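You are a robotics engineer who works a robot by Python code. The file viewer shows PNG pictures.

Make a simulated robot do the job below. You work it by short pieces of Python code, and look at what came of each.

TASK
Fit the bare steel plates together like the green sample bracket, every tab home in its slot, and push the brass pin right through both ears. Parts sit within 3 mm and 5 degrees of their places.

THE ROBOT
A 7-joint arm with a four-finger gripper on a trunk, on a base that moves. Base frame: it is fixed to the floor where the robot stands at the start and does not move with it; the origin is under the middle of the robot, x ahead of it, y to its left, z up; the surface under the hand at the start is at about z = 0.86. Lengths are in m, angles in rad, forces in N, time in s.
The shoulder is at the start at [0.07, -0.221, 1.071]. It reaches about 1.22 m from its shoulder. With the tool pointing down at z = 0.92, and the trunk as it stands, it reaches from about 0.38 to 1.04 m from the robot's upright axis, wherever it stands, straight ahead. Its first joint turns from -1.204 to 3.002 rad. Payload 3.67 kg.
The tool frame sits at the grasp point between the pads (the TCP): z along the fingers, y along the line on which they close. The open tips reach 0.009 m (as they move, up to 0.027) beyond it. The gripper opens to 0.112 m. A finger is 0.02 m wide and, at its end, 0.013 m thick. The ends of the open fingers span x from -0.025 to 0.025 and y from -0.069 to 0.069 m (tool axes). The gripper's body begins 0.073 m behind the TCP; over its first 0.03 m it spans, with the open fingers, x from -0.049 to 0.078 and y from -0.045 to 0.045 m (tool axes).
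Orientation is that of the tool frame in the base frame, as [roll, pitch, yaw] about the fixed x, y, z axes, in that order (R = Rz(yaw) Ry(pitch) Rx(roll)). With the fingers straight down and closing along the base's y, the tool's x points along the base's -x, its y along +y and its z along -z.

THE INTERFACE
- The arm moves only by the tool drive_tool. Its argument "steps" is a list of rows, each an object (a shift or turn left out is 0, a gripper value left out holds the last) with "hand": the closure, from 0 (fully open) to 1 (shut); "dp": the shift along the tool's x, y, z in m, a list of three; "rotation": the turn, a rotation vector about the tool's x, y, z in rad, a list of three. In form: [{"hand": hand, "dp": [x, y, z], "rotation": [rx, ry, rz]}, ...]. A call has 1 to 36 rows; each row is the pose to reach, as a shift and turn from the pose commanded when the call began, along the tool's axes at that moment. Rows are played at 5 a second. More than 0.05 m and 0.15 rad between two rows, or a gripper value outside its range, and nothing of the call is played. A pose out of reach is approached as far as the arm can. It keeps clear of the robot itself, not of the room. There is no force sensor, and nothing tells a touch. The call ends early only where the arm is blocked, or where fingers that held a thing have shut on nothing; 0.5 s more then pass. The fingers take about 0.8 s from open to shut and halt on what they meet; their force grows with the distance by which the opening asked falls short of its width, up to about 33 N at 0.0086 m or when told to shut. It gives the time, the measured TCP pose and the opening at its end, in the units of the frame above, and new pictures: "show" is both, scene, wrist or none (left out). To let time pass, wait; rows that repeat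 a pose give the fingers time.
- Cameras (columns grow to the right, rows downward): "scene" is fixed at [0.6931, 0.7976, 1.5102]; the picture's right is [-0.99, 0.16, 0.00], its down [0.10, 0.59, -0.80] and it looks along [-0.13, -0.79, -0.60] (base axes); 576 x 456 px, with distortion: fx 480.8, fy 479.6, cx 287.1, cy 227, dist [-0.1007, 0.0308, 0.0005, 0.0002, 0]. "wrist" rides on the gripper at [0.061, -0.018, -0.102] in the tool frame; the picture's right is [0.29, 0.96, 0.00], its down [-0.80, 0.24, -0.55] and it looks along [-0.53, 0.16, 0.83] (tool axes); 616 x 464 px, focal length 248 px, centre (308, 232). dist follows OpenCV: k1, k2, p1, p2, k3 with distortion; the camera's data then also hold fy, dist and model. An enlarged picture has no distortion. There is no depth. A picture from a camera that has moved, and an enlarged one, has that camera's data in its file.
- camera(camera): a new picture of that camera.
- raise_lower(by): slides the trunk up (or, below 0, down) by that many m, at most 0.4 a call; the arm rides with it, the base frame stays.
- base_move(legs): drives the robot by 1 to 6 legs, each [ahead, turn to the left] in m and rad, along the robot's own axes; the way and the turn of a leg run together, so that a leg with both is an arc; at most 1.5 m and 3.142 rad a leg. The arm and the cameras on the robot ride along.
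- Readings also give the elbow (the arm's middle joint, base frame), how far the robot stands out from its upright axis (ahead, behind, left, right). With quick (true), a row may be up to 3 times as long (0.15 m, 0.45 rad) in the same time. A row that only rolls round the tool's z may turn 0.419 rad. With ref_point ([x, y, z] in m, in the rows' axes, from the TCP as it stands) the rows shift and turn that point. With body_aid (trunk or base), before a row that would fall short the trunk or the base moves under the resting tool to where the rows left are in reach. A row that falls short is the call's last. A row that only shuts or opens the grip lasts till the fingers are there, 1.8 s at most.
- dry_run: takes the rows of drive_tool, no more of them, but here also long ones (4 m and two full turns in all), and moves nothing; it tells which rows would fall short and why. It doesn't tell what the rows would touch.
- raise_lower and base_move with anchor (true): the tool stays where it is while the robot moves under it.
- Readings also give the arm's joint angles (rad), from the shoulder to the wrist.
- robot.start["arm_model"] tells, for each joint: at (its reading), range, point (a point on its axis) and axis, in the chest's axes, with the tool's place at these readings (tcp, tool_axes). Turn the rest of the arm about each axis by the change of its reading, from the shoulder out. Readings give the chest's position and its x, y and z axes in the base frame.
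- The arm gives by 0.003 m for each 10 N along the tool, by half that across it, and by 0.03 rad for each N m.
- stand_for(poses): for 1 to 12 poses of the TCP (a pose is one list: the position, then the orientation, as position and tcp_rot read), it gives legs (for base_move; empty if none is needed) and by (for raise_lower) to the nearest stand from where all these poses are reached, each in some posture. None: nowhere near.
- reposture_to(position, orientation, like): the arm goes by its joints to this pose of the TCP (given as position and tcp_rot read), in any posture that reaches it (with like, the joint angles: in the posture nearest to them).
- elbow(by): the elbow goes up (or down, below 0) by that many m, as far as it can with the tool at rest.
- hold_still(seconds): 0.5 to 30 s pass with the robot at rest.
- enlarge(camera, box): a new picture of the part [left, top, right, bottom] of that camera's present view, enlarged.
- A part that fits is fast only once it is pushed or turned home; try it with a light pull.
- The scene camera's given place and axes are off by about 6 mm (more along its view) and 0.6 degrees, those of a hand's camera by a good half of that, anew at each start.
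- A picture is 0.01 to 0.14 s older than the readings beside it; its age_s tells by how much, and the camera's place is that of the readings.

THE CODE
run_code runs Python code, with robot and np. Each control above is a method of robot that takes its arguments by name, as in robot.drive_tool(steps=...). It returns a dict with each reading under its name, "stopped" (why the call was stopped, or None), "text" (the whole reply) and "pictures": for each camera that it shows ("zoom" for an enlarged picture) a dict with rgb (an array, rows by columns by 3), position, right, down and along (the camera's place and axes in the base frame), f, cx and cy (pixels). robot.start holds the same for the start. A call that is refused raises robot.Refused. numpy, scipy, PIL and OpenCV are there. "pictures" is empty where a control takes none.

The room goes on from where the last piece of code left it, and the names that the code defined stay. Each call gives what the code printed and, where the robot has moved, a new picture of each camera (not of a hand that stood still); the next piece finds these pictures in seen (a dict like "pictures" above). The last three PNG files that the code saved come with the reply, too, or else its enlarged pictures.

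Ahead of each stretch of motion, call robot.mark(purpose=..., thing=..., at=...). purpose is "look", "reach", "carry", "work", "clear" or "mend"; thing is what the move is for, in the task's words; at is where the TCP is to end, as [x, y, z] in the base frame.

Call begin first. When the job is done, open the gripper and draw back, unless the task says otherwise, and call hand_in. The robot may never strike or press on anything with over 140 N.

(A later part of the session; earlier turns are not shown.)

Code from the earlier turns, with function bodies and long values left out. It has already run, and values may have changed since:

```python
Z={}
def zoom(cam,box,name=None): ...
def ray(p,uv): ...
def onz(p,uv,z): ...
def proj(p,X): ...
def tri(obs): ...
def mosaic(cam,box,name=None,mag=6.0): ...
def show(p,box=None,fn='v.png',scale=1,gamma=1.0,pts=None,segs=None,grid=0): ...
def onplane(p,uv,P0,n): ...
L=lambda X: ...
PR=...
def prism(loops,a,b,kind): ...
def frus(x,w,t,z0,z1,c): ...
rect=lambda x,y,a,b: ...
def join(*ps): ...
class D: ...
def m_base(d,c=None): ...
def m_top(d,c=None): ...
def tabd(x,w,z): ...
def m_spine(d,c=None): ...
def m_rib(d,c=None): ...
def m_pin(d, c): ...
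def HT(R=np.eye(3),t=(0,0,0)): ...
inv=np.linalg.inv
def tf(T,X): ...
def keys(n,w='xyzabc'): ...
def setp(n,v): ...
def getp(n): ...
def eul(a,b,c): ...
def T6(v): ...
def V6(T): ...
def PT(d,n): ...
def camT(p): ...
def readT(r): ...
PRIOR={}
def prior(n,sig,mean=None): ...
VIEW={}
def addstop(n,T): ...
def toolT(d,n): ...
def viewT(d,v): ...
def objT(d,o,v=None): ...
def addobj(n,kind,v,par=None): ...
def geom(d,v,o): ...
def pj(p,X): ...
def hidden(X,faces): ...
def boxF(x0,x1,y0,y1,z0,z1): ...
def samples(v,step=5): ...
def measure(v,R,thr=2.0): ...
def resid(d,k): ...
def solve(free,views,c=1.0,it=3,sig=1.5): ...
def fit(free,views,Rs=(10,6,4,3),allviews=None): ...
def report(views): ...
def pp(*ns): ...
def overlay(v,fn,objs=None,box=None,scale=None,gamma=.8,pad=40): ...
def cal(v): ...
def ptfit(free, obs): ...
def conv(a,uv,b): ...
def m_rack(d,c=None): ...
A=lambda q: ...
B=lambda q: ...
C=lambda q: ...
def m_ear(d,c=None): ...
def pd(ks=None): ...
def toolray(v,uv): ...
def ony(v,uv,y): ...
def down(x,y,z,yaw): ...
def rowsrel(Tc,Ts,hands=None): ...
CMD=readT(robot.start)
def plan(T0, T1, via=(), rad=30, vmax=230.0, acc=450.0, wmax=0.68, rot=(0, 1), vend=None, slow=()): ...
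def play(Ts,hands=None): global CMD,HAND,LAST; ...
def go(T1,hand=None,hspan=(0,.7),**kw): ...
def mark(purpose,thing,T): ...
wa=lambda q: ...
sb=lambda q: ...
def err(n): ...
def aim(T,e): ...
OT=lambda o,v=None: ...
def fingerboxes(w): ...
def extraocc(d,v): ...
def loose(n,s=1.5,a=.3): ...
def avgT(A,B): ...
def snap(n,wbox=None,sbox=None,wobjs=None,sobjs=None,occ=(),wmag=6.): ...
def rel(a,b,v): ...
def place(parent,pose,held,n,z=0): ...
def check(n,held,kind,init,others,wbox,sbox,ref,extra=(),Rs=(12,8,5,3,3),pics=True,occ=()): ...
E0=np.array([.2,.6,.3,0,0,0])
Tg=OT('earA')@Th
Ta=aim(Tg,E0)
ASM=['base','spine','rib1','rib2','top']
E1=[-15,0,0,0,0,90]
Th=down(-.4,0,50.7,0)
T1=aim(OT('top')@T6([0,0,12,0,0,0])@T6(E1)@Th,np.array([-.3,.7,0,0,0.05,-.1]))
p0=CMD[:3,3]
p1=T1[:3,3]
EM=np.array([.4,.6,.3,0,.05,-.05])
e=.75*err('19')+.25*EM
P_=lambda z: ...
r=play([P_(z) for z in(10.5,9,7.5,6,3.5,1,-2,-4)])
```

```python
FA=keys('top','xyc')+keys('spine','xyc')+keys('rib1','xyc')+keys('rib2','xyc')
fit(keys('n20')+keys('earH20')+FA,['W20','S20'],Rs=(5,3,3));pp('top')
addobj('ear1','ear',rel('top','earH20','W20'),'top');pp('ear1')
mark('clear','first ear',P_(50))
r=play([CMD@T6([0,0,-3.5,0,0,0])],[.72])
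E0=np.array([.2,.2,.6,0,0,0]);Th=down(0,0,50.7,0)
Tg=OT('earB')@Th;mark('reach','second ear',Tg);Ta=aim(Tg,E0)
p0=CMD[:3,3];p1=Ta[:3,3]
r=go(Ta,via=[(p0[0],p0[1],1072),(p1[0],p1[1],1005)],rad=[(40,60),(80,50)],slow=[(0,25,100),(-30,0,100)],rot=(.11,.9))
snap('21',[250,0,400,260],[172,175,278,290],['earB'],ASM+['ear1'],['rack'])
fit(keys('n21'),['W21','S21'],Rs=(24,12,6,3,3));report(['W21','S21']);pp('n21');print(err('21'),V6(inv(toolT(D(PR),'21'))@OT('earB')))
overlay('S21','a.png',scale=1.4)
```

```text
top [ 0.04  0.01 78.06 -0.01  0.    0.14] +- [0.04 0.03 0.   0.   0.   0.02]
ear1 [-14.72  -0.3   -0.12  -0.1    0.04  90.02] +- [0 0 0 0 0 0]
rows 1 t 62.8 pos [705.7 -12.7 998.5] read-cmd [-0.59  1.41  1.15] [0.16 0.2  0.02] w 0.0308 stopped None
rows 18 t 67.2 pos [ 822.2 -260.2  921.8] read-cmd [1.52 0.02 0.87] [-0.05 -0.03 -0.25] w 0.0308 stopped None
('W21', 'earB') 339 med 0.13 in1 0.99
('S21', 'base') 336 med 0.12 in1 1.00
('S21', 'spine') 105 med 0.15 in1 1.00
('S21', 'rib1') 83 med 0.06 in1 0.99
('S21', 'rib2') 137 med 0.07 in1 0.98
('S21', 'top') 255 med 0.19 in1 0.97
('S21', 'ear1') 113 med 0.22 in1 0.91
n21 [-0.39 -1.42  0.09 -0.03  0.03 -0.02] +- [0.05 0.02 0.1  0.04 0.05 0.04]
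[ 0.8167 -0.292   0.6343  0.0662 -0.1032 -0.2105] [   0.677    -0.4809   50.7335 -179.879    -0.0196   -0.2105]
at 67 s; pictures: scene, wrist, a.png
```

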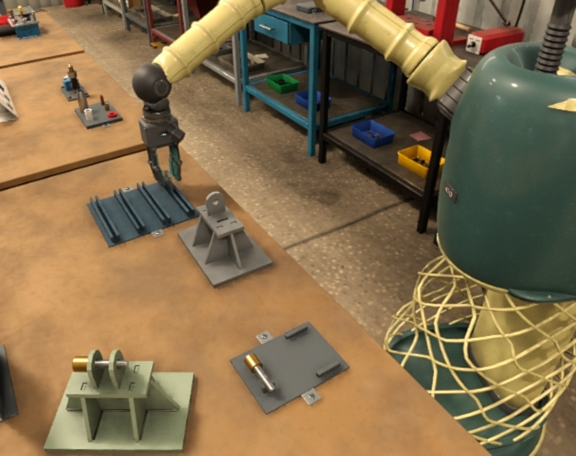

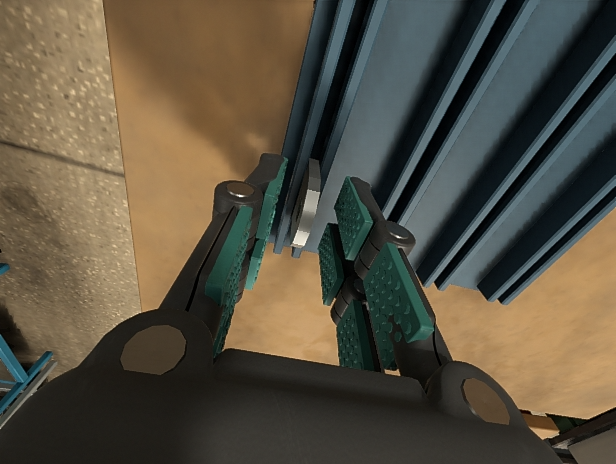

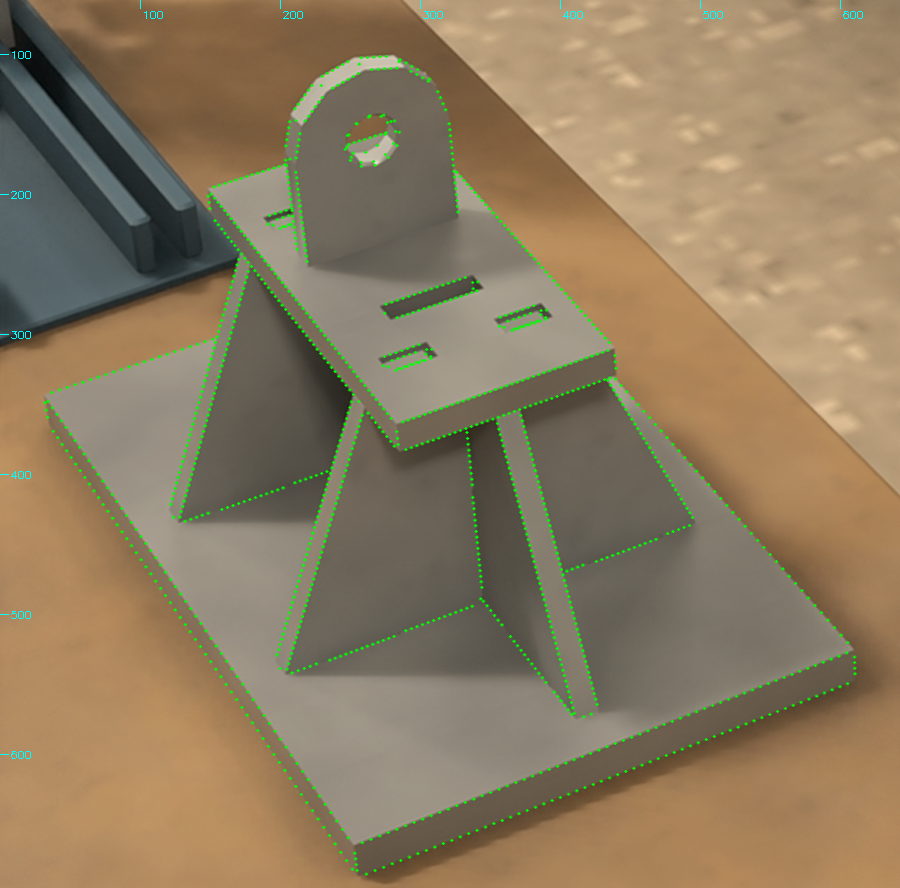

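```python
mark('reach','second ear',Tg)
r=play([CMD],[1.0]);assert 0.003<r['gripper_width']<0.009
E2=[15,0,0,0,0,90];Th=down(-.7,0,50.7,0)
mark('carry','second ear',OT('top')@T6(E2)@Th)
T1=aim(OT('top')@T6([0,0,12,0,0,0])@T6(E2)@Th,np.array([0,.5,.4,0,0.1,-.1]))
p0=CMD[:3,3];p1=T1[:3,3]
r=go(T1,via=[(p0[0],p0[1],1045),(p1[0],p1[1],1088)],rad=[(85,80),(35,32)],slow=[(0,22,90),(-100,0,130)],rot=(.1,.84))
h=check('22','earH','ear',V6(inv(Th)),ASM+['ear1'],[170,20,450,260],[172,170,278,290],'top',extra=keys('ear1'),Rs=(20,12,8,4,3));pp('ear1')
```

```text
rows 1 t 68.0 pos [ 821.9 -259.8  922.6] read-cmd [1.22 0.42 1.67] [-0.05 -0.03 -0.25] w 0.0062 stopped None
rows 20 t 72.3 pos [ 695.5   13.7 1009.9] read-cmd [0.46 0.46 0.11] [-0.01  0.04 -0.09] w 0.0062 stopped None
('W22', 'earH22') 135 med 0.13 in1 0.99
('W22', 'base') 201 med 0.14 in1 1.00
('W22', 'spine') 111 med 0.06 in1 0.99
('W22', 'rib1') 281 med 0.20 in1 0.97
('W22', 'rib2') 176 med 0.10 in1 0.98
('W22', 'top') 384 med 0.20 in1 1.00
('W22', 'ear1') 147 med 0.08 in1 0.99
('S22', 'earH22') 48 med 0.33 in1 0.98
('S22', 'base') 336 med 0.15 in1 1.00
('S22', 'spine') 105 med 0.15 in1 1.00
('S22', 'rib1') 83 med 0.07 in1 0.99
('S22', 'rib2') 138 med 0.09 in1 0.97
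('S22', 'top') 238 med 0.25 in1 0.97
('S22', 'ear1') 20 med 0.19 in1 0.95
n22 [ 0.24  0.24  0.    0.05  0.12 -0.08] +- [0.03 0.02 0.03 0.01 0.02 0.01]
earH22 [   0.12   -0.1    50.83 -179.87   -0.04   -0.05] +- [0.06 0.07 0.11 0.08 0.09 0.11]
err [-0.37  0.68  0.06 -0.06  0.08 -0.05] rel [15.15 -0.31 11.53  0.2   0.04 90.11]
ear1 [-14.81  -0.23   0.15  -0.02   0.02  90.05] +- [0.1  0.08 0.3  0.08 0.11 0.21]
at 72 s; pictures: scene, wrist, a.png, b.png
```

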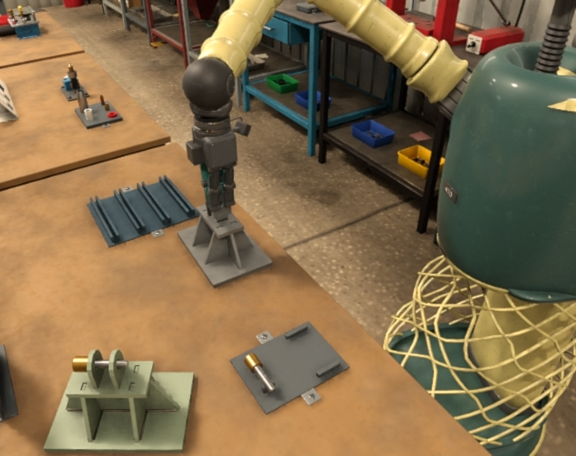

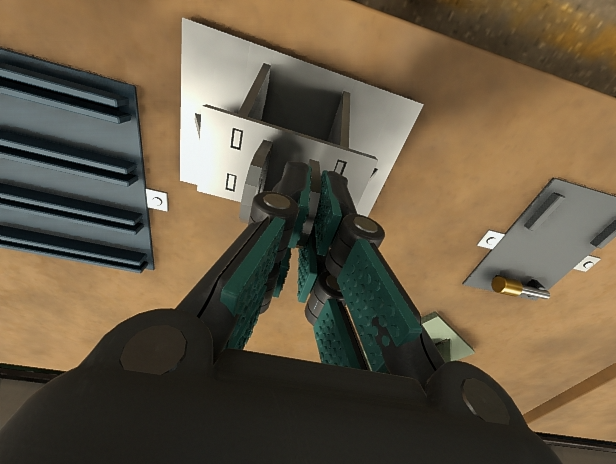

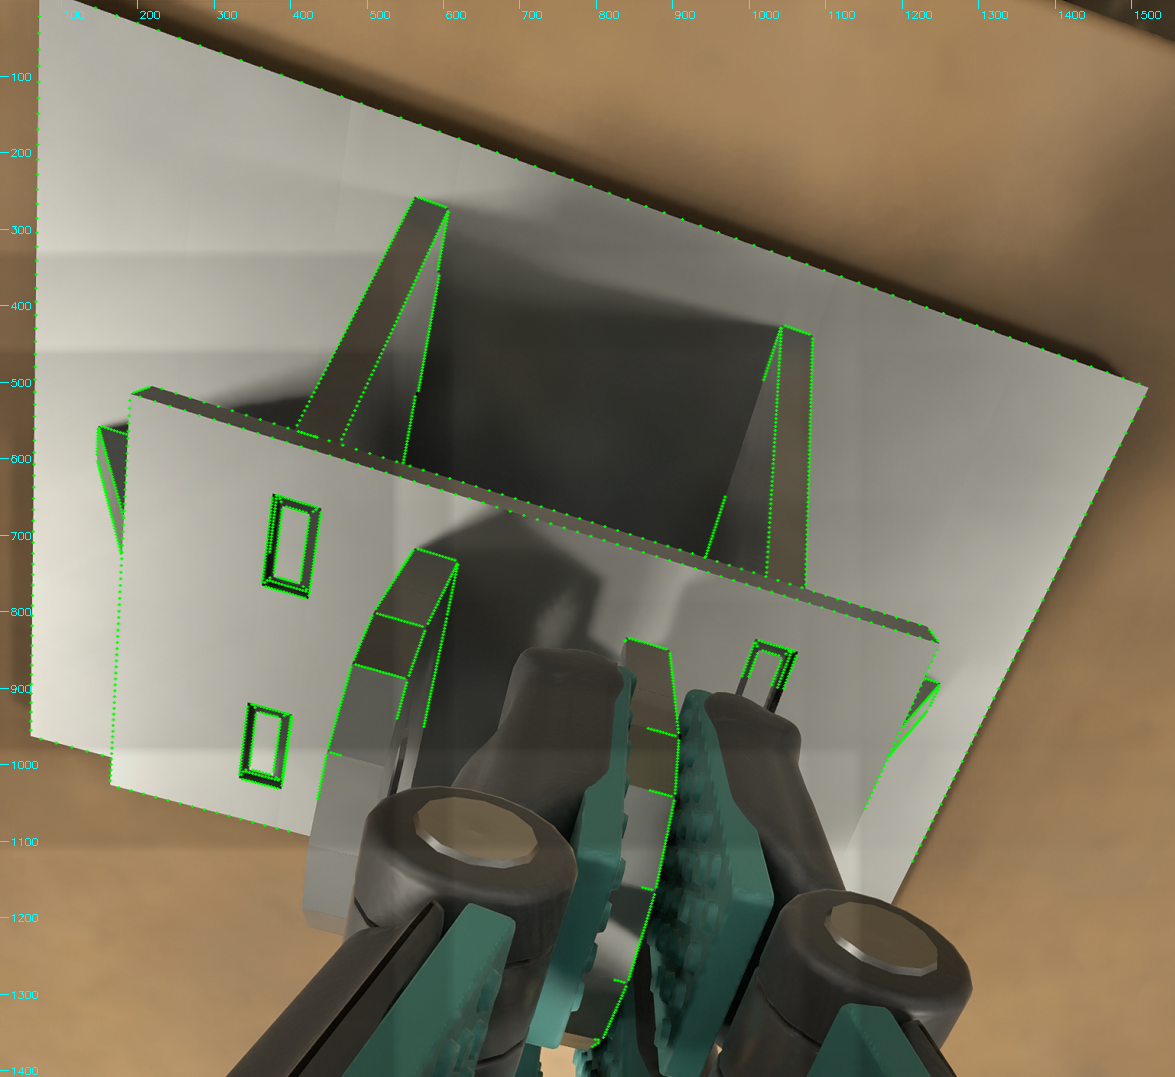

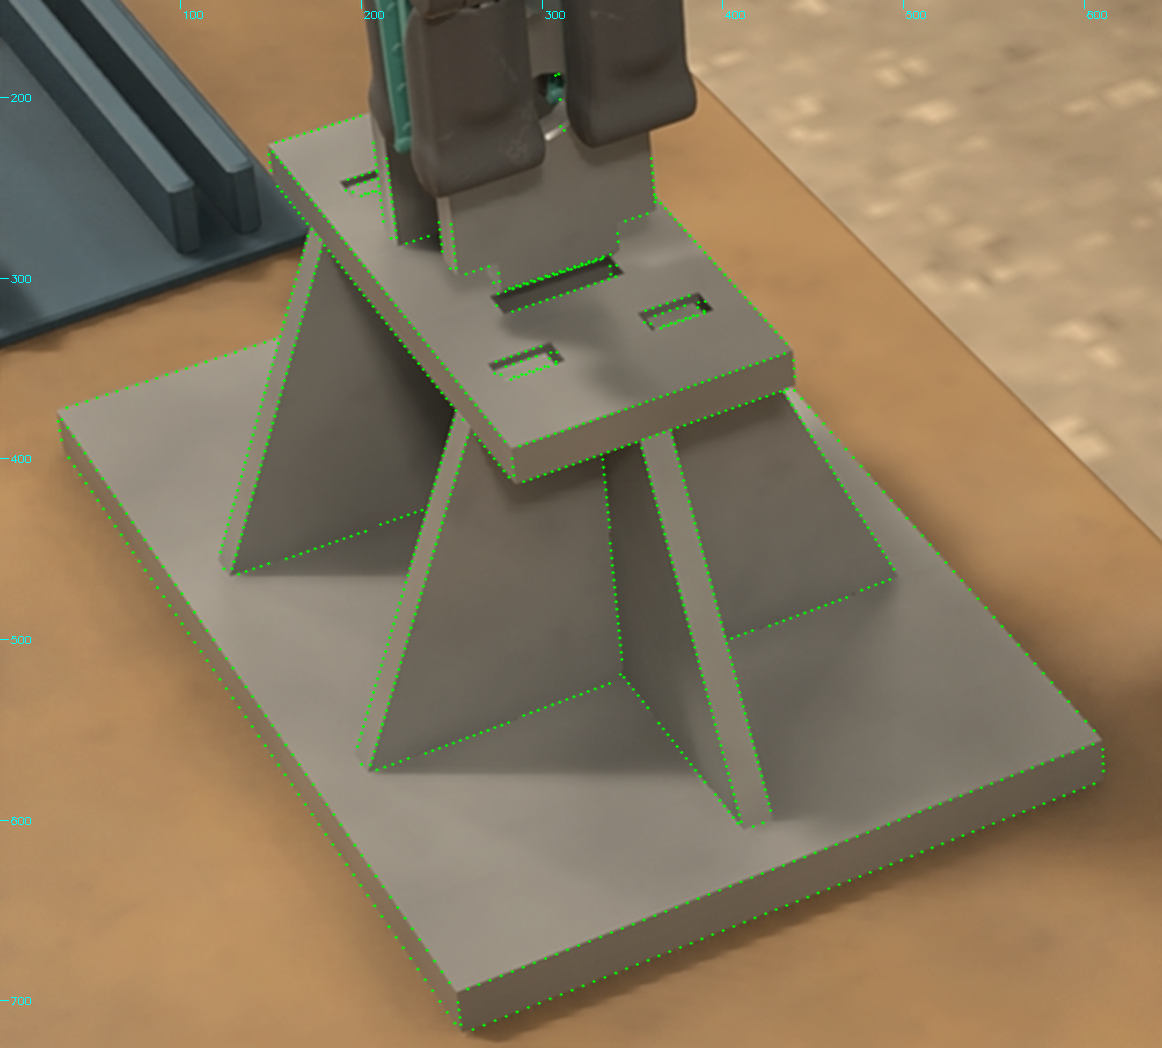

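```python
e=.6*err('22')+.4*EM;E2=[15,-.1,0,0,0,90]
P_=lambda z:place('top',E2,'earH22',e,z)
mark('work','second ear',P_(0))
r=play([P_(z) for z in(10,8,6,3.5,1,-2,-4)])
h=check('23','earH','ear',getp('earH22'),ASM+['ear1'],[160,10,440,260],[172,175,278,290],'top',extra=FA+keys('ear1','xyc'),Rs=(20,12,8,4,3),pics=False);show(Z['S23'],None,'a.png',1.3,gamma=.8);pp('top','ear1')
mosaic('wrist',[470,245,573,322],'W23b');VIEW['W23b']=dict(stop='23',objs=['pinT'])
PR.update(pL=50.,pcL=2.,pc=1.5);PRIOR['pL']=(50,2)
fit(keys('pinT','xyzbc')+['pL','pc','pcL','hL','hR','pR'],['W23b','W13b','W9b','W15','S0'],Rs=(6,4,3));pp('pinT');pd(['pL','pc','pcL','hL','hR','pR'])
overlay('W23b','b.png',pad=80);overlay('W15','c.png',['pinT'])
```

```text
rows 7 t 73.9 pos [695.6  14.1 997.6] read-cmd [0.9  1.19 3.44] [-0.16 -0.08  0.02] w 0.0062 stopped None
('W23', 'earH23') 123 med 0.12 in1 0.98
('W23', 'base') 201 med 0.07 in1 1.00
('W23', 'spine') 86 med 0.06 in1 0.98
('W23', 'rib1') 299 med 0.12 in1 0.95
('W23', 'rib2') 136 med 0.08 in1 1.00
('W23', 'top') 363 med 0.22 in1 0.99
('W23', 'ear1') 139 med 0.08 in1 0.99
('S23', 'earH23') 20 med 0.09 in1 1.00
('S23', 'base') 337 med 0.14 in1 1.00
('S23', 'spine') 106 med 0.08 in1 1.00
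('S23', 'rib1') 85 med 0.07 in1 0.99
('S23', 'rib2') 140 med 0.08 in1 0.98
('S23', 'top') 212 med 0.07 in1 0.99
('S23', 'ear1') 7 med 0.11 in1 1.00
n23 [ 1.3  -0.37 -0.19  0.06  0.02 -0.03] +- [0.05 0.05 0.03 0.02 0.02 0.02]
earH23 [   0.15   -0.14   50.76 -179.83   -0.05    0.  ] +- [0.15 0.1  0.2  0.11 0.2  0.12]
err [-0.49  0.12  4.02 -0.18 -0.12  0.04] rel [14.75  0.34 -0.07  0.24  0.12 90.05]
top [-0.26  0.1  78.06 -0.01  0.    0.13] +- [0.04 0.03 0.   0.   0.   0.02]
ear1 [-14.81  -0.21   0.15  -0.02   0.02  90.01] +- [0.06 0.03 0.3  0.08 0.11 0.18]
pinT [663.48 331.36 878.5    0.     0.07 113.19] +- [0.03 0.09 0.04 0.   0.09 0.08]
{'pL': (49.93, 0.09), 'pc': (1.94, 0.15), 'pcL': (2.04, 0.05), 'hL': (23.1, 0.08), 'hR': (10.96, 0.02), 'pR': (5.99, 0.02)}
at 74 s; pictures: scene, wrist, a.png, b.png, c.png
```

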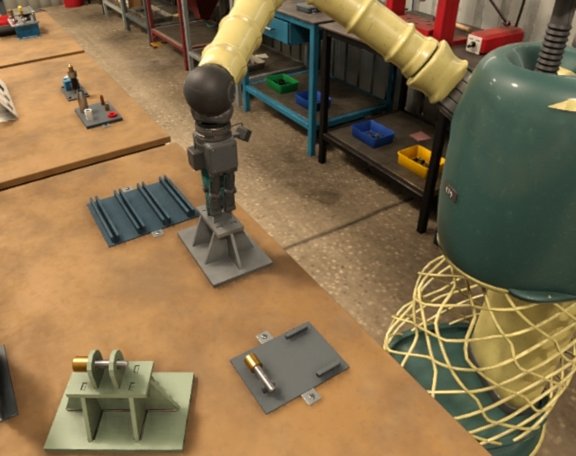

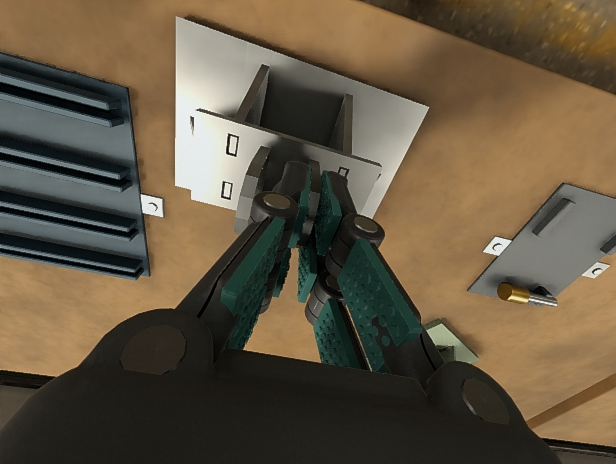

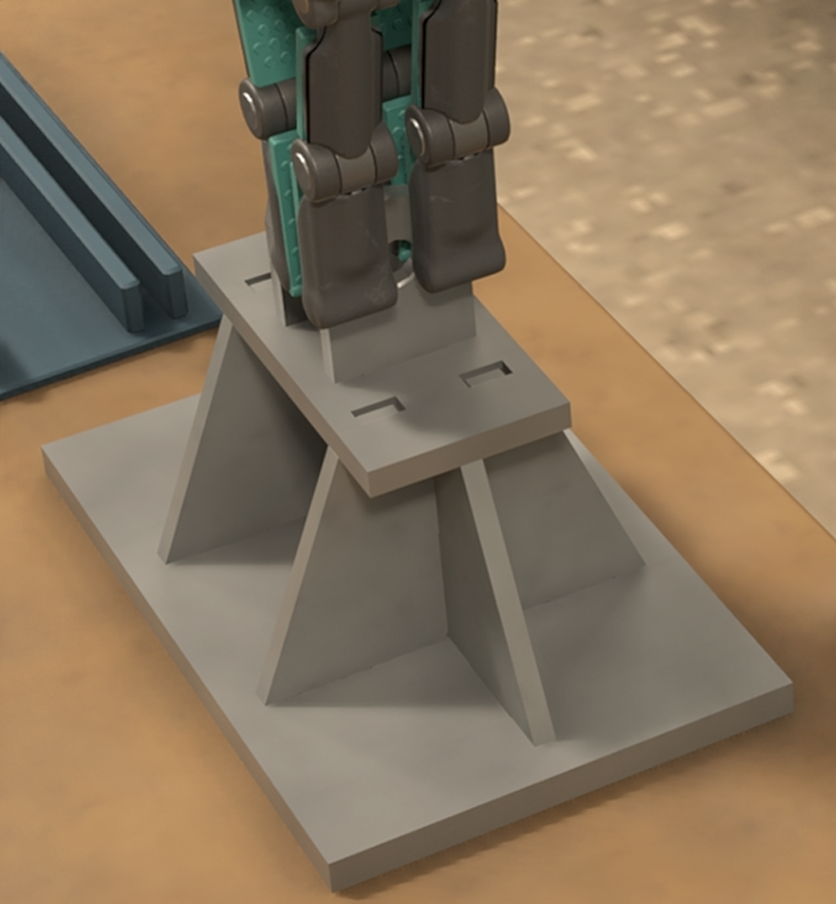

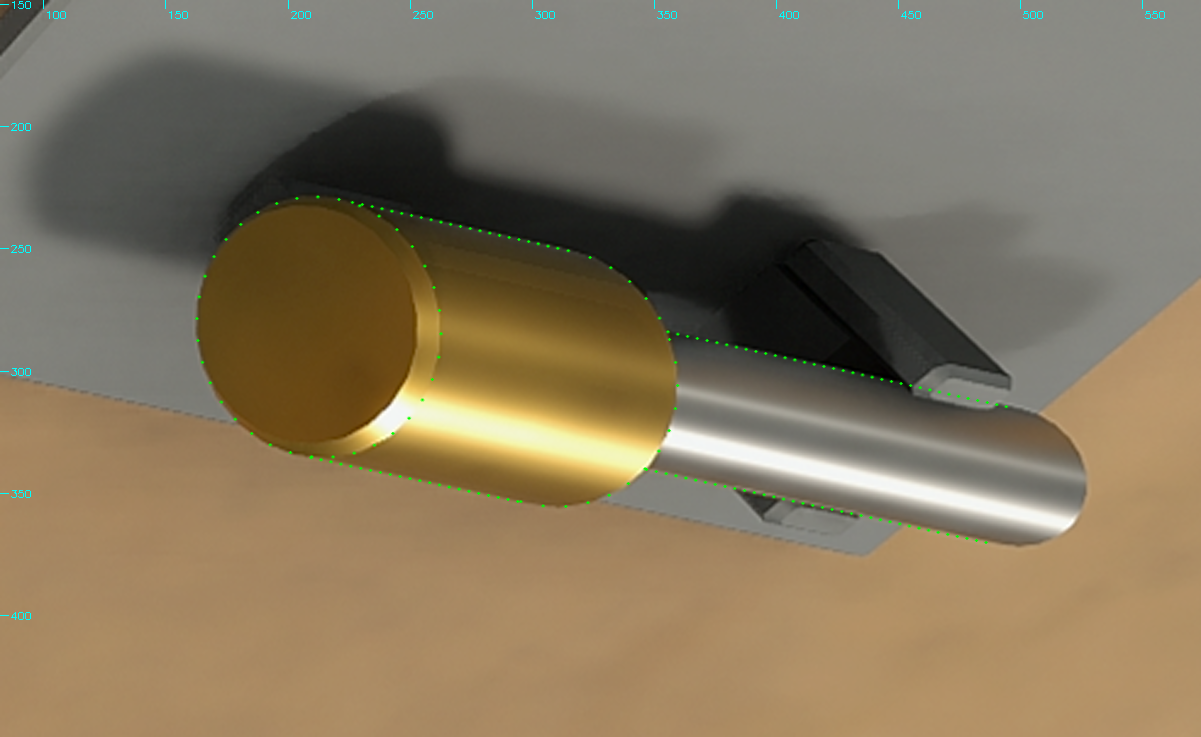

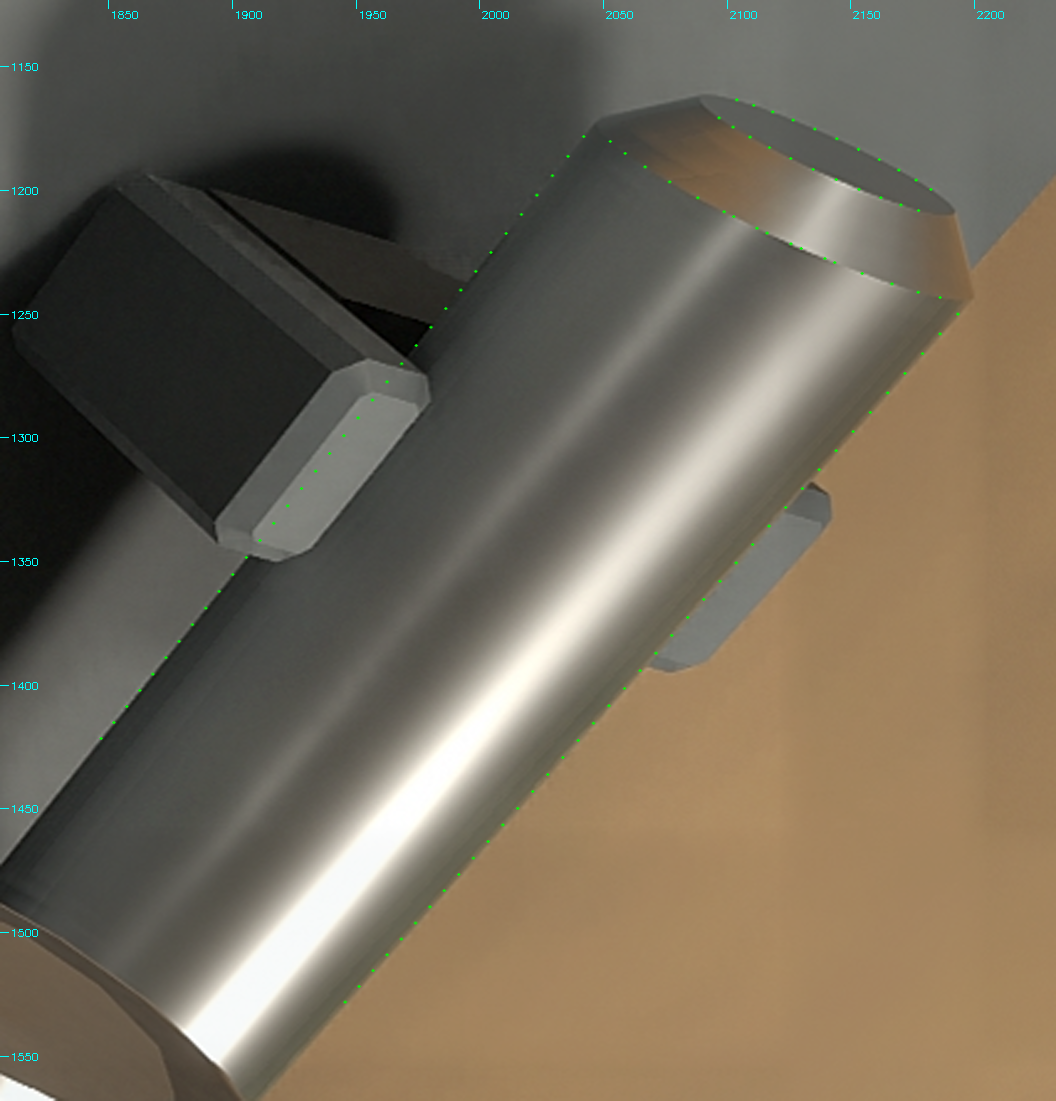

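```python
addobj('ear2','ear',rel('top','earH23','W23'),'top');ASM2=ASM+['ear1','ear2']
mark('clear','second ear',P_(50))
r=play([CMD@T6([0,0,-3.5,0,0,0])],[.866]);assert r['gripper_width']>0.011
E0=np.array([.5,1.5,.5,0,0,0]);Thp=down(-27.7,0,19.5,0)
Tp=T6([*getp('pinT')[:3],0,0,PR['pinT.c']]);Tg=Tp@Thp;mark('reach','brass pin',Tg);Ta=aim(Tg,E0)
p0=CMD[:3,3];p1=Ta[:3,3]
r=go(Ta,via=[(p0[0],p0[1],1075),(p1[0],p1[1],990)],rad=[(40,60),(90,55)],slow=[(0,32,80),(-25,0,90)],rot=(.12,.9),hand=.62,hspan=(.3,.7))
snap('24',[240,10,430,230],[172,175,278,290],['pinT'],ASM2)
fit(keys('n24'),['W24','S24'],Rs=(24,12,6,3,3));report(['W24','S24']);pp('n24');print(err('24'),V6(inv(toolT(D(PR),'24'))@OT('pinT')))
overlay('S24','a.png',scale=1.4);overlay('W24','b.png',pad=150)
```

```text
rows 1 t 74.7 pos [696.   13.8 997.3] read-cmd [ 1.3   0.9  -0.36] [-0.09  0.08  0.02] w 0.015 stopped None
rows 19 t 78.8 pos [674.5 304.5 897.2] read-cmd [ 0.62  0.11 -0.3 ] [-0.1   0.24 -0.03] w 0.0416 stopped None
('W24', 'pinT') 324 med 0.49 in1 0.88
('S24', 'base') 219 med 0.10 in1 0.89
('S24', 'spine') 1 med 2.51 in1 0.00
('S24', 'rib1') 83 med 0.07 in1 1.00
('S24', 'rib2') 24 med 0.08 in1 0.96
('S24', 'top') 72 med 0.05 in1 0.94
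('S24', 'ear1') 87 med 0.37 in1 0.92
('S24', 'ear2') 71 med 0.45 in1 0.77
n24 [ 0.61 -0.4  -0.4   0.    0.    0.16] +- [0.02 0.03 0.06 0.06 0.05 0.02]
[ 0.1952  0.7079  0.0127 -0.104   0.2398 -0.2064] [ 28.3105   0.5768  19.0094 179.7386  -0.066   -0.2061]
at 79 s; pictures: scene, wrist, a.png, b.png
```

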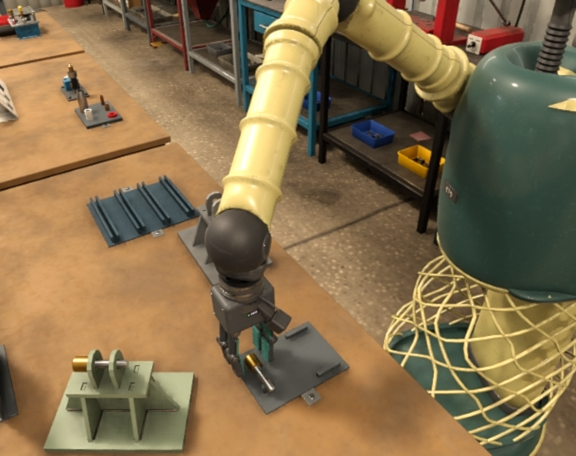

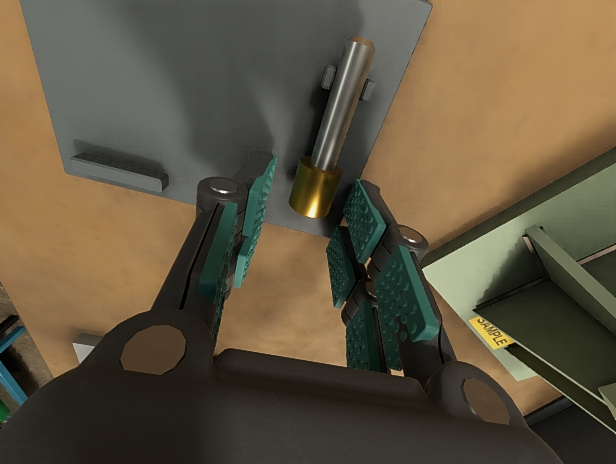

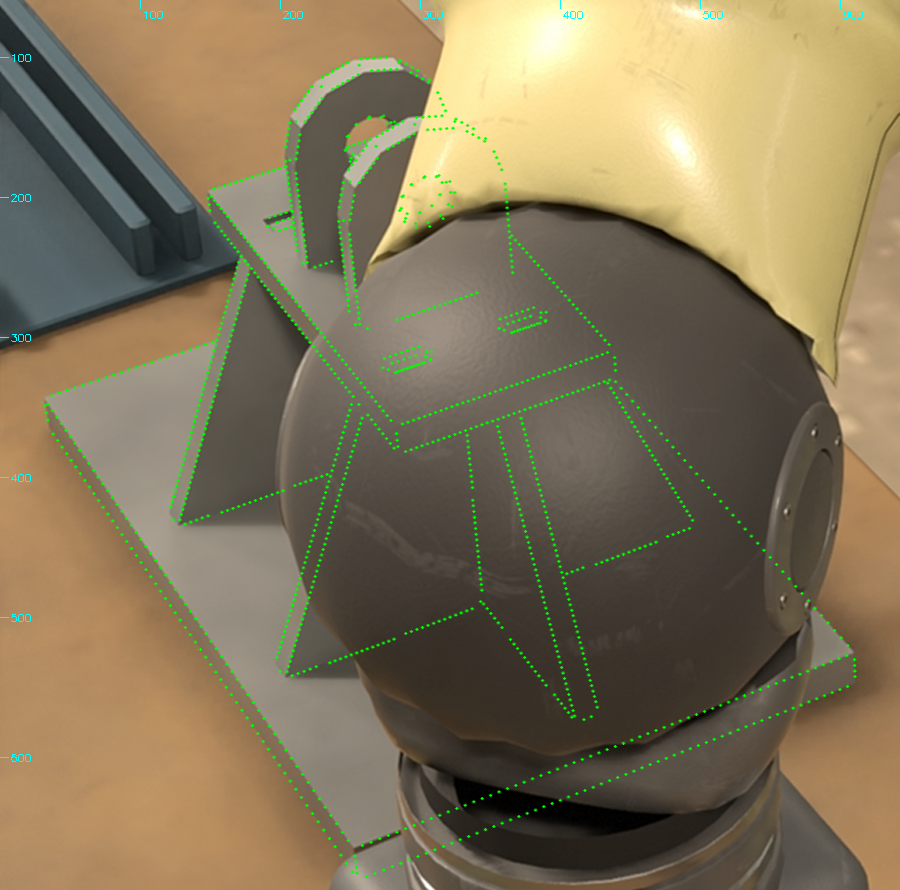

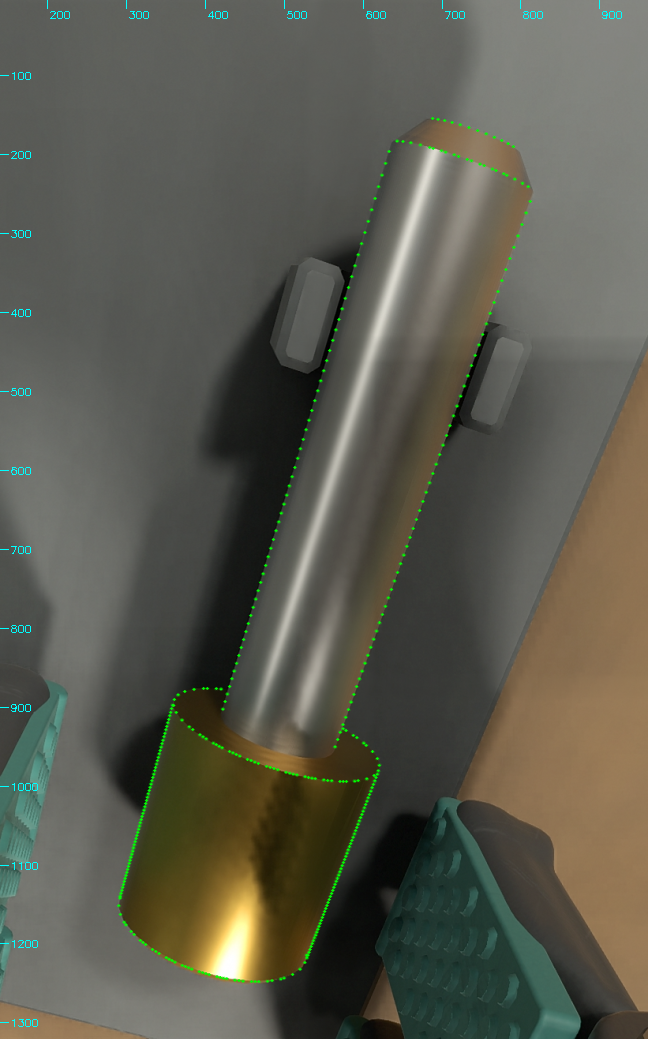

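```python
mark('reach','brass pin',Tg)
r=play([CMD@T6([.4,.4,0,0,0,0])],[.89])
addobj('pinH25','pin',[27.9,0,19,180,0,0],'tool')
snap('25',[250,10,410,300],[205,310,301,400],['pinH25'],['pinH25'])
fit(keys('pinH25','xyzbc'),['W25'],Rs=(16,8,4,3));fit(keys('n25','xyz')+keys('pinH25','xyzbc'),['W25','S25'],Rs=(6,4,3));report(['W25','S25']);pp('pinH25','n25')
overlay('W25','a.png',box=[0,0,960,1740]);overlay('S25','b.png',pad=200)
```

```text
rows 1 t 79.6 pos [675.4 305.2 899.2] read-cmd [1.31 0.28 1.7 ] [-0.21  0.2  -0.03] w 0.0219 stopped None
('W25', 'pinH25') 272 med 0.44 in1 0.93
('S25', 'pinH25') 85 med 0.19 in1 0.91
pinH25 [ 27.76  -0.13  18.9  180.     0.31  -0.42] +- [0.01 0.02 0.05 0.   0.13 0.04]
n25 [ 0.56 -0.18  0.33  0.    0.    0.  ] +- [0.27 0.13 0.36 0.   0.   0.  ]
at 80 s; pictures: scene, wrist, a.png, b.png
```

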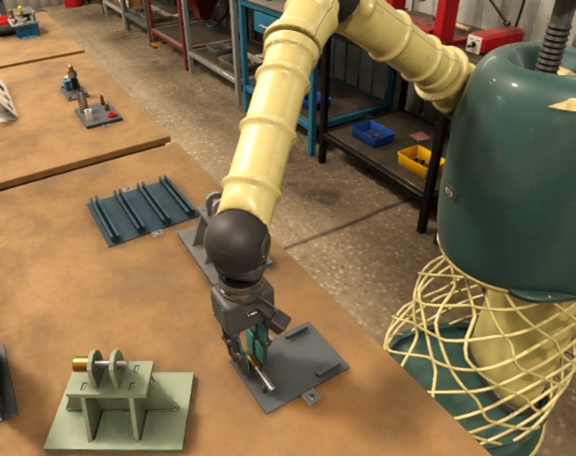

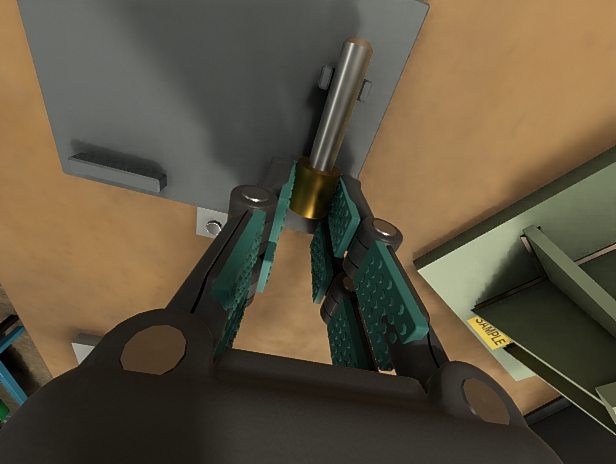

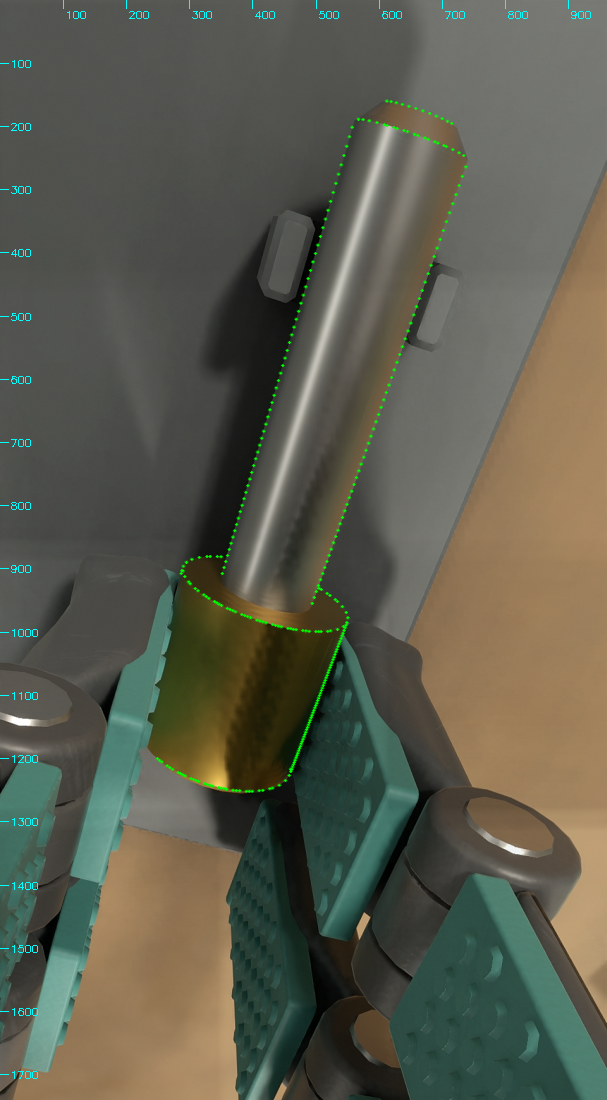

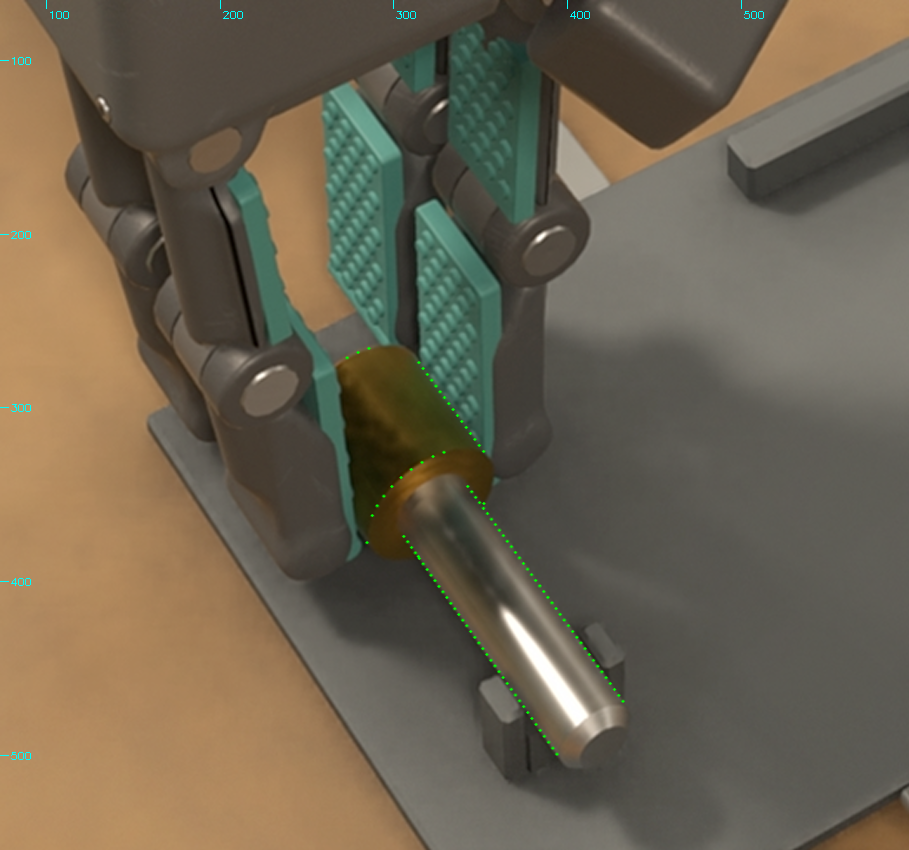

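```python
Hp=T6([27.76,-.1,18.9,180,0,-.2])
pinat=lambda u,H=Hp,y=0,z=30:OT('top')@T6([u,y,z,0,0,0])@inv(H)
T1=aim(pinat(-74),np.array([.5,.8,0,0,.1,0]))
p0=CMD[:3,3];Tt=OT('top');W_=lambda u,z:tf(Tt,(u,0,z))
kw=dict(via=[(p0[0],p0[1],1045),W_(-122,116),W_(-117,49)],rad=[(120,140),(35,32),(22,12)],slow=[(0,15,80),(-110,0,130),(-30,0,70)],rot=(.2,.7))
Ts=plan(CMD,T1,**kw)
tips=np.array([tf(inv(Tt)@T@Hp,(50,0,0)) for T in Ts]);print(tips.round(0).tolist())
assert all(t[2]>70 for t in tips if -22<t[0]<140)
mark('carry','brass pin',pinat(-18));r=play(Ts)
addobj('pinH26','pin',getp('pinH25'),'tool')
snap('26',[225,0,470,240],[160,155,278,290],['pinH26']+ASM2,['pinH26']+ASM2)
vs=['W26','S26'];fp=keys('n26')+keys('pinH26','xyzbc')
fit(fp,vs,Rs=(24,14,8,4));fit(fp+keys('top','xyc')+keys('ear1','xyac')+keys('ear2','xyac'),vs,Rs=(6,4,3,3));report(vs);pp('pinH26','n26','top','ear1','ear2');print(err('26'),rel('top','pinH26','W26'))
overlay('W26','a.png');overlay('S26','b.png')
```

```text
[[371.0, -88.0, -60.0], [371.0, -88.0, -42.0], [368.0, -87.0, -8.0], [351.0, -83.0, 33.0], [319.0, -77.0, 63.0], [279.0, -68.0, 79.0], [235.0, -59.0, 85.0], [192.0, -50.0, 87.0], [148.0, -41.0, 89.0], [104.0, -32.0, 90.0], [61.0, -23.0, 92.0], [23.0, -15.0, 94.0], [-4.0, -9.0, 95.0], [-29.0, -3.0, 93.0], [-42.0, -0.0, 73.0], [-41.0, -0.0, 53.0], [-38.0, 0.0, 39.0], [-30.0, 0.0, 30.0], [-25.0, 1.0, 30.0]]
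rows 19 t 83.7 pos [739.5 -97.2 997.3] read-cmd [ 2.13 -1.2   0.91] [ 0.11 -0.19  0.14] w 0.0219 stopped None
('W26', 'pinH26') 277 med 0.33 in1 0.87
('W26', 'base') 143 med 0.11 in1 0.93
('W26', 'spine') 65 med 0.11 in1 0.98
('W26', 'rib1') 332 med 0.13 in1 0.95
('W26', 'top') 294 med 0.33 in1 0.93
('W26', 'ear1') 317 med 0.22 in1 0.92
('S26', 'pinH26') 29 med 0.36 in1 0.83
('S26', 'base') 339 med 0.17 in1 1.00
('S26', 'spine') 106 med 0.11 in1 1.00
('S26', 'rib1') 84 med 0.06 in1 1.00
('S26', 'rib2') 137 med 0.12 in1 0.99
('S26', 'top') 206 med 0.10 in1 0.99
('S26', 'ear1') 89 med 0.36 in1 0.91
('S26', 'ear2') 115 med 0.11 in1 0.93
pinH26 [ 27.72  -0.16  18.73 180.    -0.05  -0.27] +- [0.01 0.02 0.06 0.   0.16 0.04]
n26 [ 0.45 -0.7  -0.21  0.04 -0.06 -0.02] +- [0.02 0.03 0.04 0.01 0.01 0.01]
top [-0.27  0.08 78.06 -0.01  0.    0.13] +- [0.01 0.03 0.   0.   0.   0.03]
ear1 [-14.87  -0.24   0.15  -0.06   0.02  90.  ] +- [0.02 0.02 0.3  0.02 0.11 0.05]
ear2 [14.8   0.3  -0.07 -0.14  0.12 90.16] +- [0.42 0.12 0.   0.56 0.   0.57]
[ 1.2516 -0.1947  1.3258  0.0109 -0.2134  0.2096] [-75.27  -0.24  31.44  -0.29   0.15   0.28]
at 84 s; pictures: scene, wrist, a.png, b.png
```

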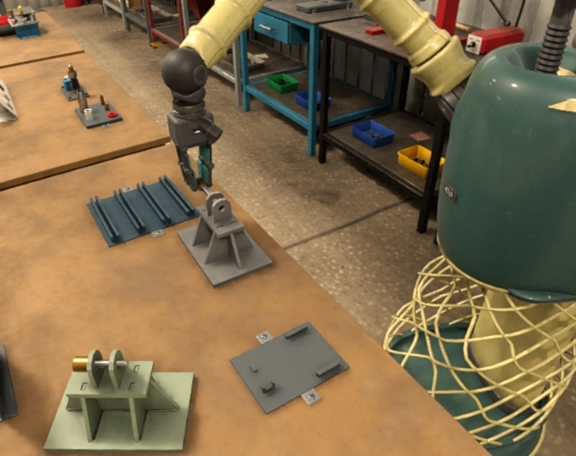

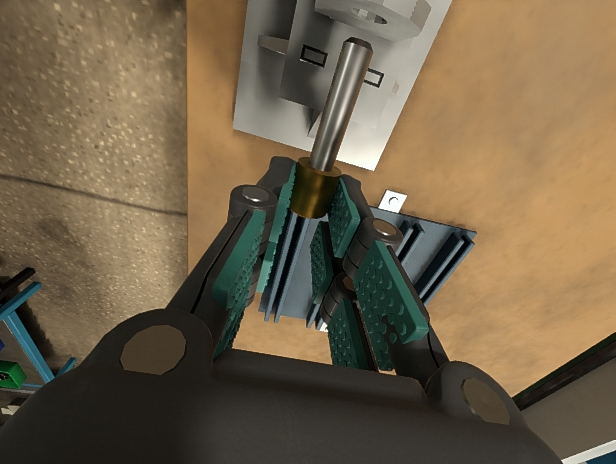

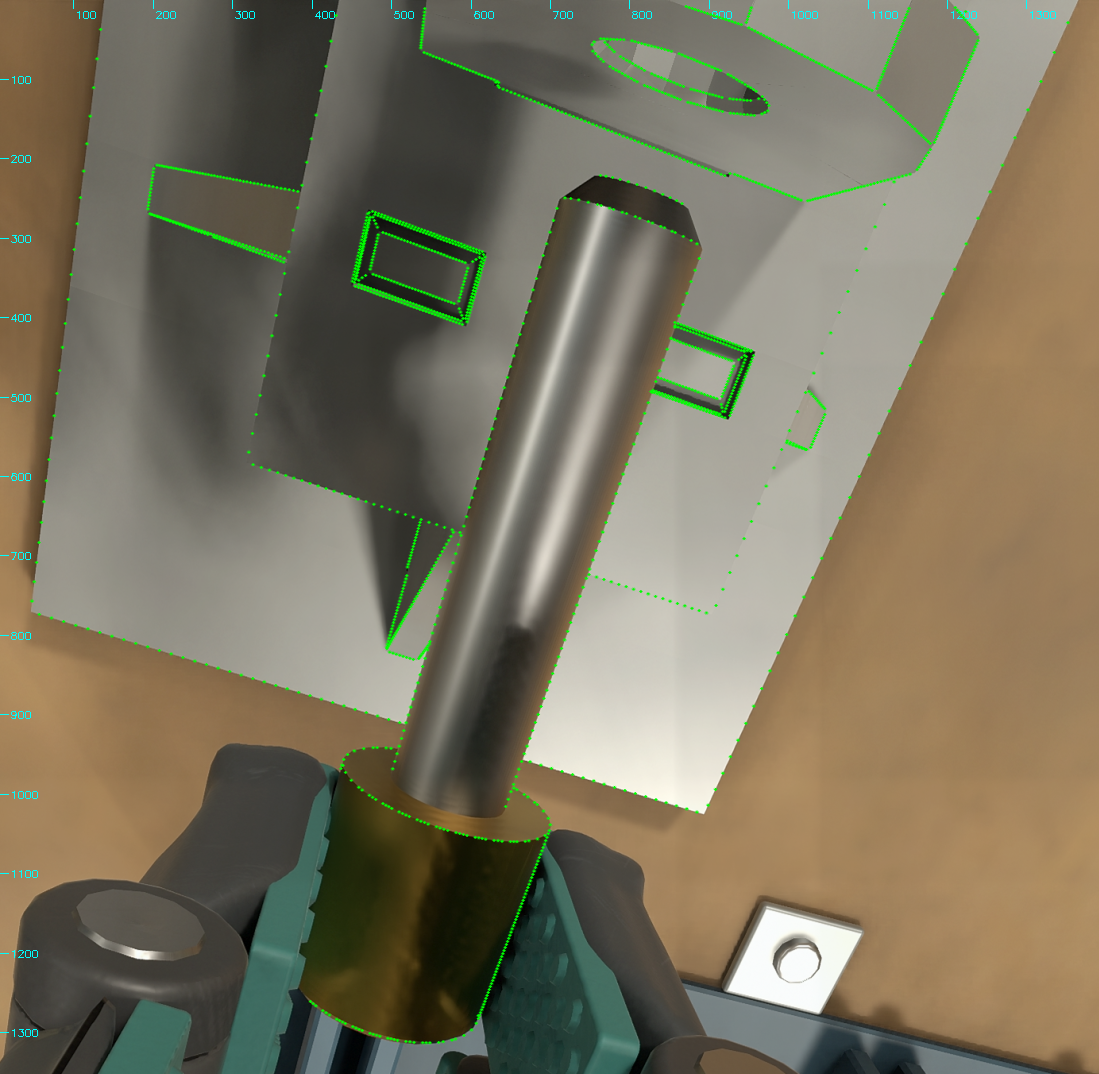

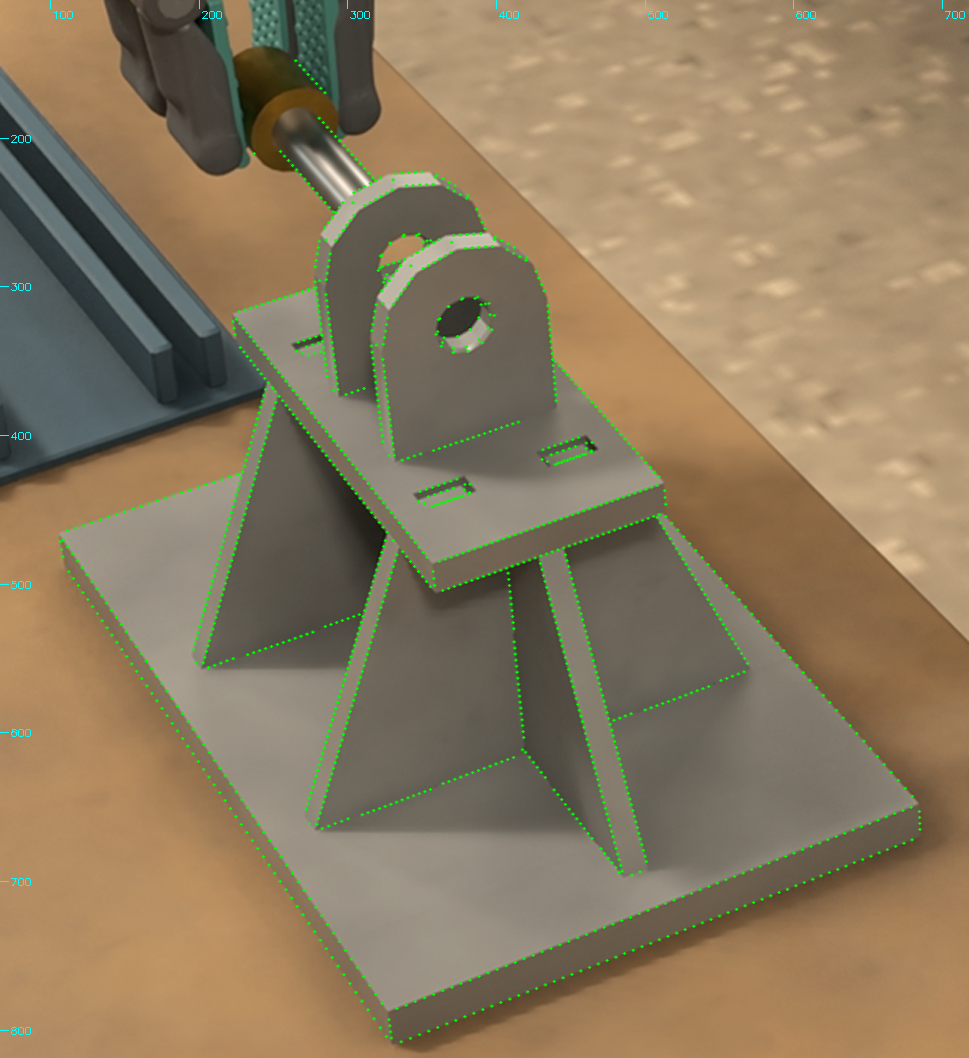

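```python
PR['ear1.z']=0;PR['ear2.z']=0
H=PT(D(PR),'pinH26');ea=err('26');eb=.6*ea+.4*EM
mark('work','brass pin',pinat(-18))
us=[-73,-70,-67,-63,-57,-51,-46,-43]
r=play([aim(pinat(u,H,-.15,29.95),ea+(eb-ea)*np.clip((u+75)/25,0,1)) for u in us])
def pincheck(n,prev,box=(200,0,480,260)):
    h='pinH'+n;addobj(h,'pin',getp(prev),'tool');snap(n,list(box),[160,165,278,290],[h]+ASM2,[h]+ASM2)
    vs=['W'+n,'S'+n];fp=keys('n'+n)+keys(h,'xyzbc')
    fit(keys('n'+n),vs,Rs=(24,14,8));fit(fp+keys('top','xyc')+keys('ear1','xyzac')+keys('ear2','xyzac'),vs,Rs=(12,8,5,3,3));report(vs);pp(h,'n'+n,'top','ear1','ear2');print(err(n),rel('top',h,'W'+n))
    overlay('W'+n,'a.png');overlay('S'+n,'b.png')
pincheck('27','pinH26')
```

```text
rows 8 t 85.6 pos [726.2 -66.9 995.6] read-cmd [ 0.6  -0.44  0.37] [-0.01  0.12 -0.08] w 0.0219 stopped None
('W27', 'pinH27') 241 med 0.32 in1 0.86
('W27', 'base') 105 med 0.08 in1 0.99
('W27', 'rib1') 292 med 0.13 in1 0.91
('W27', 'rib2') 57 med 0.10 in1 0.96
('W27', 'top') 239 med 0.30 in1 0.96
('W27', 'ear1') 61 med 0.55 in1 0.74
('W27', 'ear2') 430 med 0.17 in1 0.96
('S27', 'pinH27') 9 med 1.01 in1 0.44
('S27', 'base') 341 med 0.17 in1 1.00
('S27', 'spine') 106 med 0.10 in1 1.00
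('S27', 'rib1') 84 med 0.06 in1 0.99
('S27', 'rib2') 136 med 0.11 in1 0.99
('S27', 'top') 205 med 0.07 in1 0.99
('S27', 'ear1') 63 med 0.96 in1 0.56
('S27', 'ear2') 116 med 0.18 in1 0.94
pinH27 [ 27.72  -0.09  18.91 180.     0.22  -0.26] +- [0.01 0.02 0.05 0.   0.13 0.04]
n27 [ 0.76 -0.52 -0.34 -0.05  0.08  0.15] +- [0.03 0.03 0.04 0.02 0.02 0.02]
top [-0.27  0.1  78.06 -0.01  0.    0.15] +- [0.02 0.02 0.   0.   0.   0.03]
ear1 [-11.55  -0.23   0.52  -3.92   0.02  88.86] +- [0.11 0.03 0.11 0.28 0.11 0.32]
ear2 [14.8   0.25  0.01 -0.03  0.12 90.01] +- [0.02 0.03 0.06 0.03 0.   0.04]
[ 0.4038  0.5604  1.0221  0.1558  0.0775 -0.1837] [-42.33  -0.02  29.98   0.12  -0.47  -0.31]
at 86 s; pictures: scene, wrist, a.png, b.png
```

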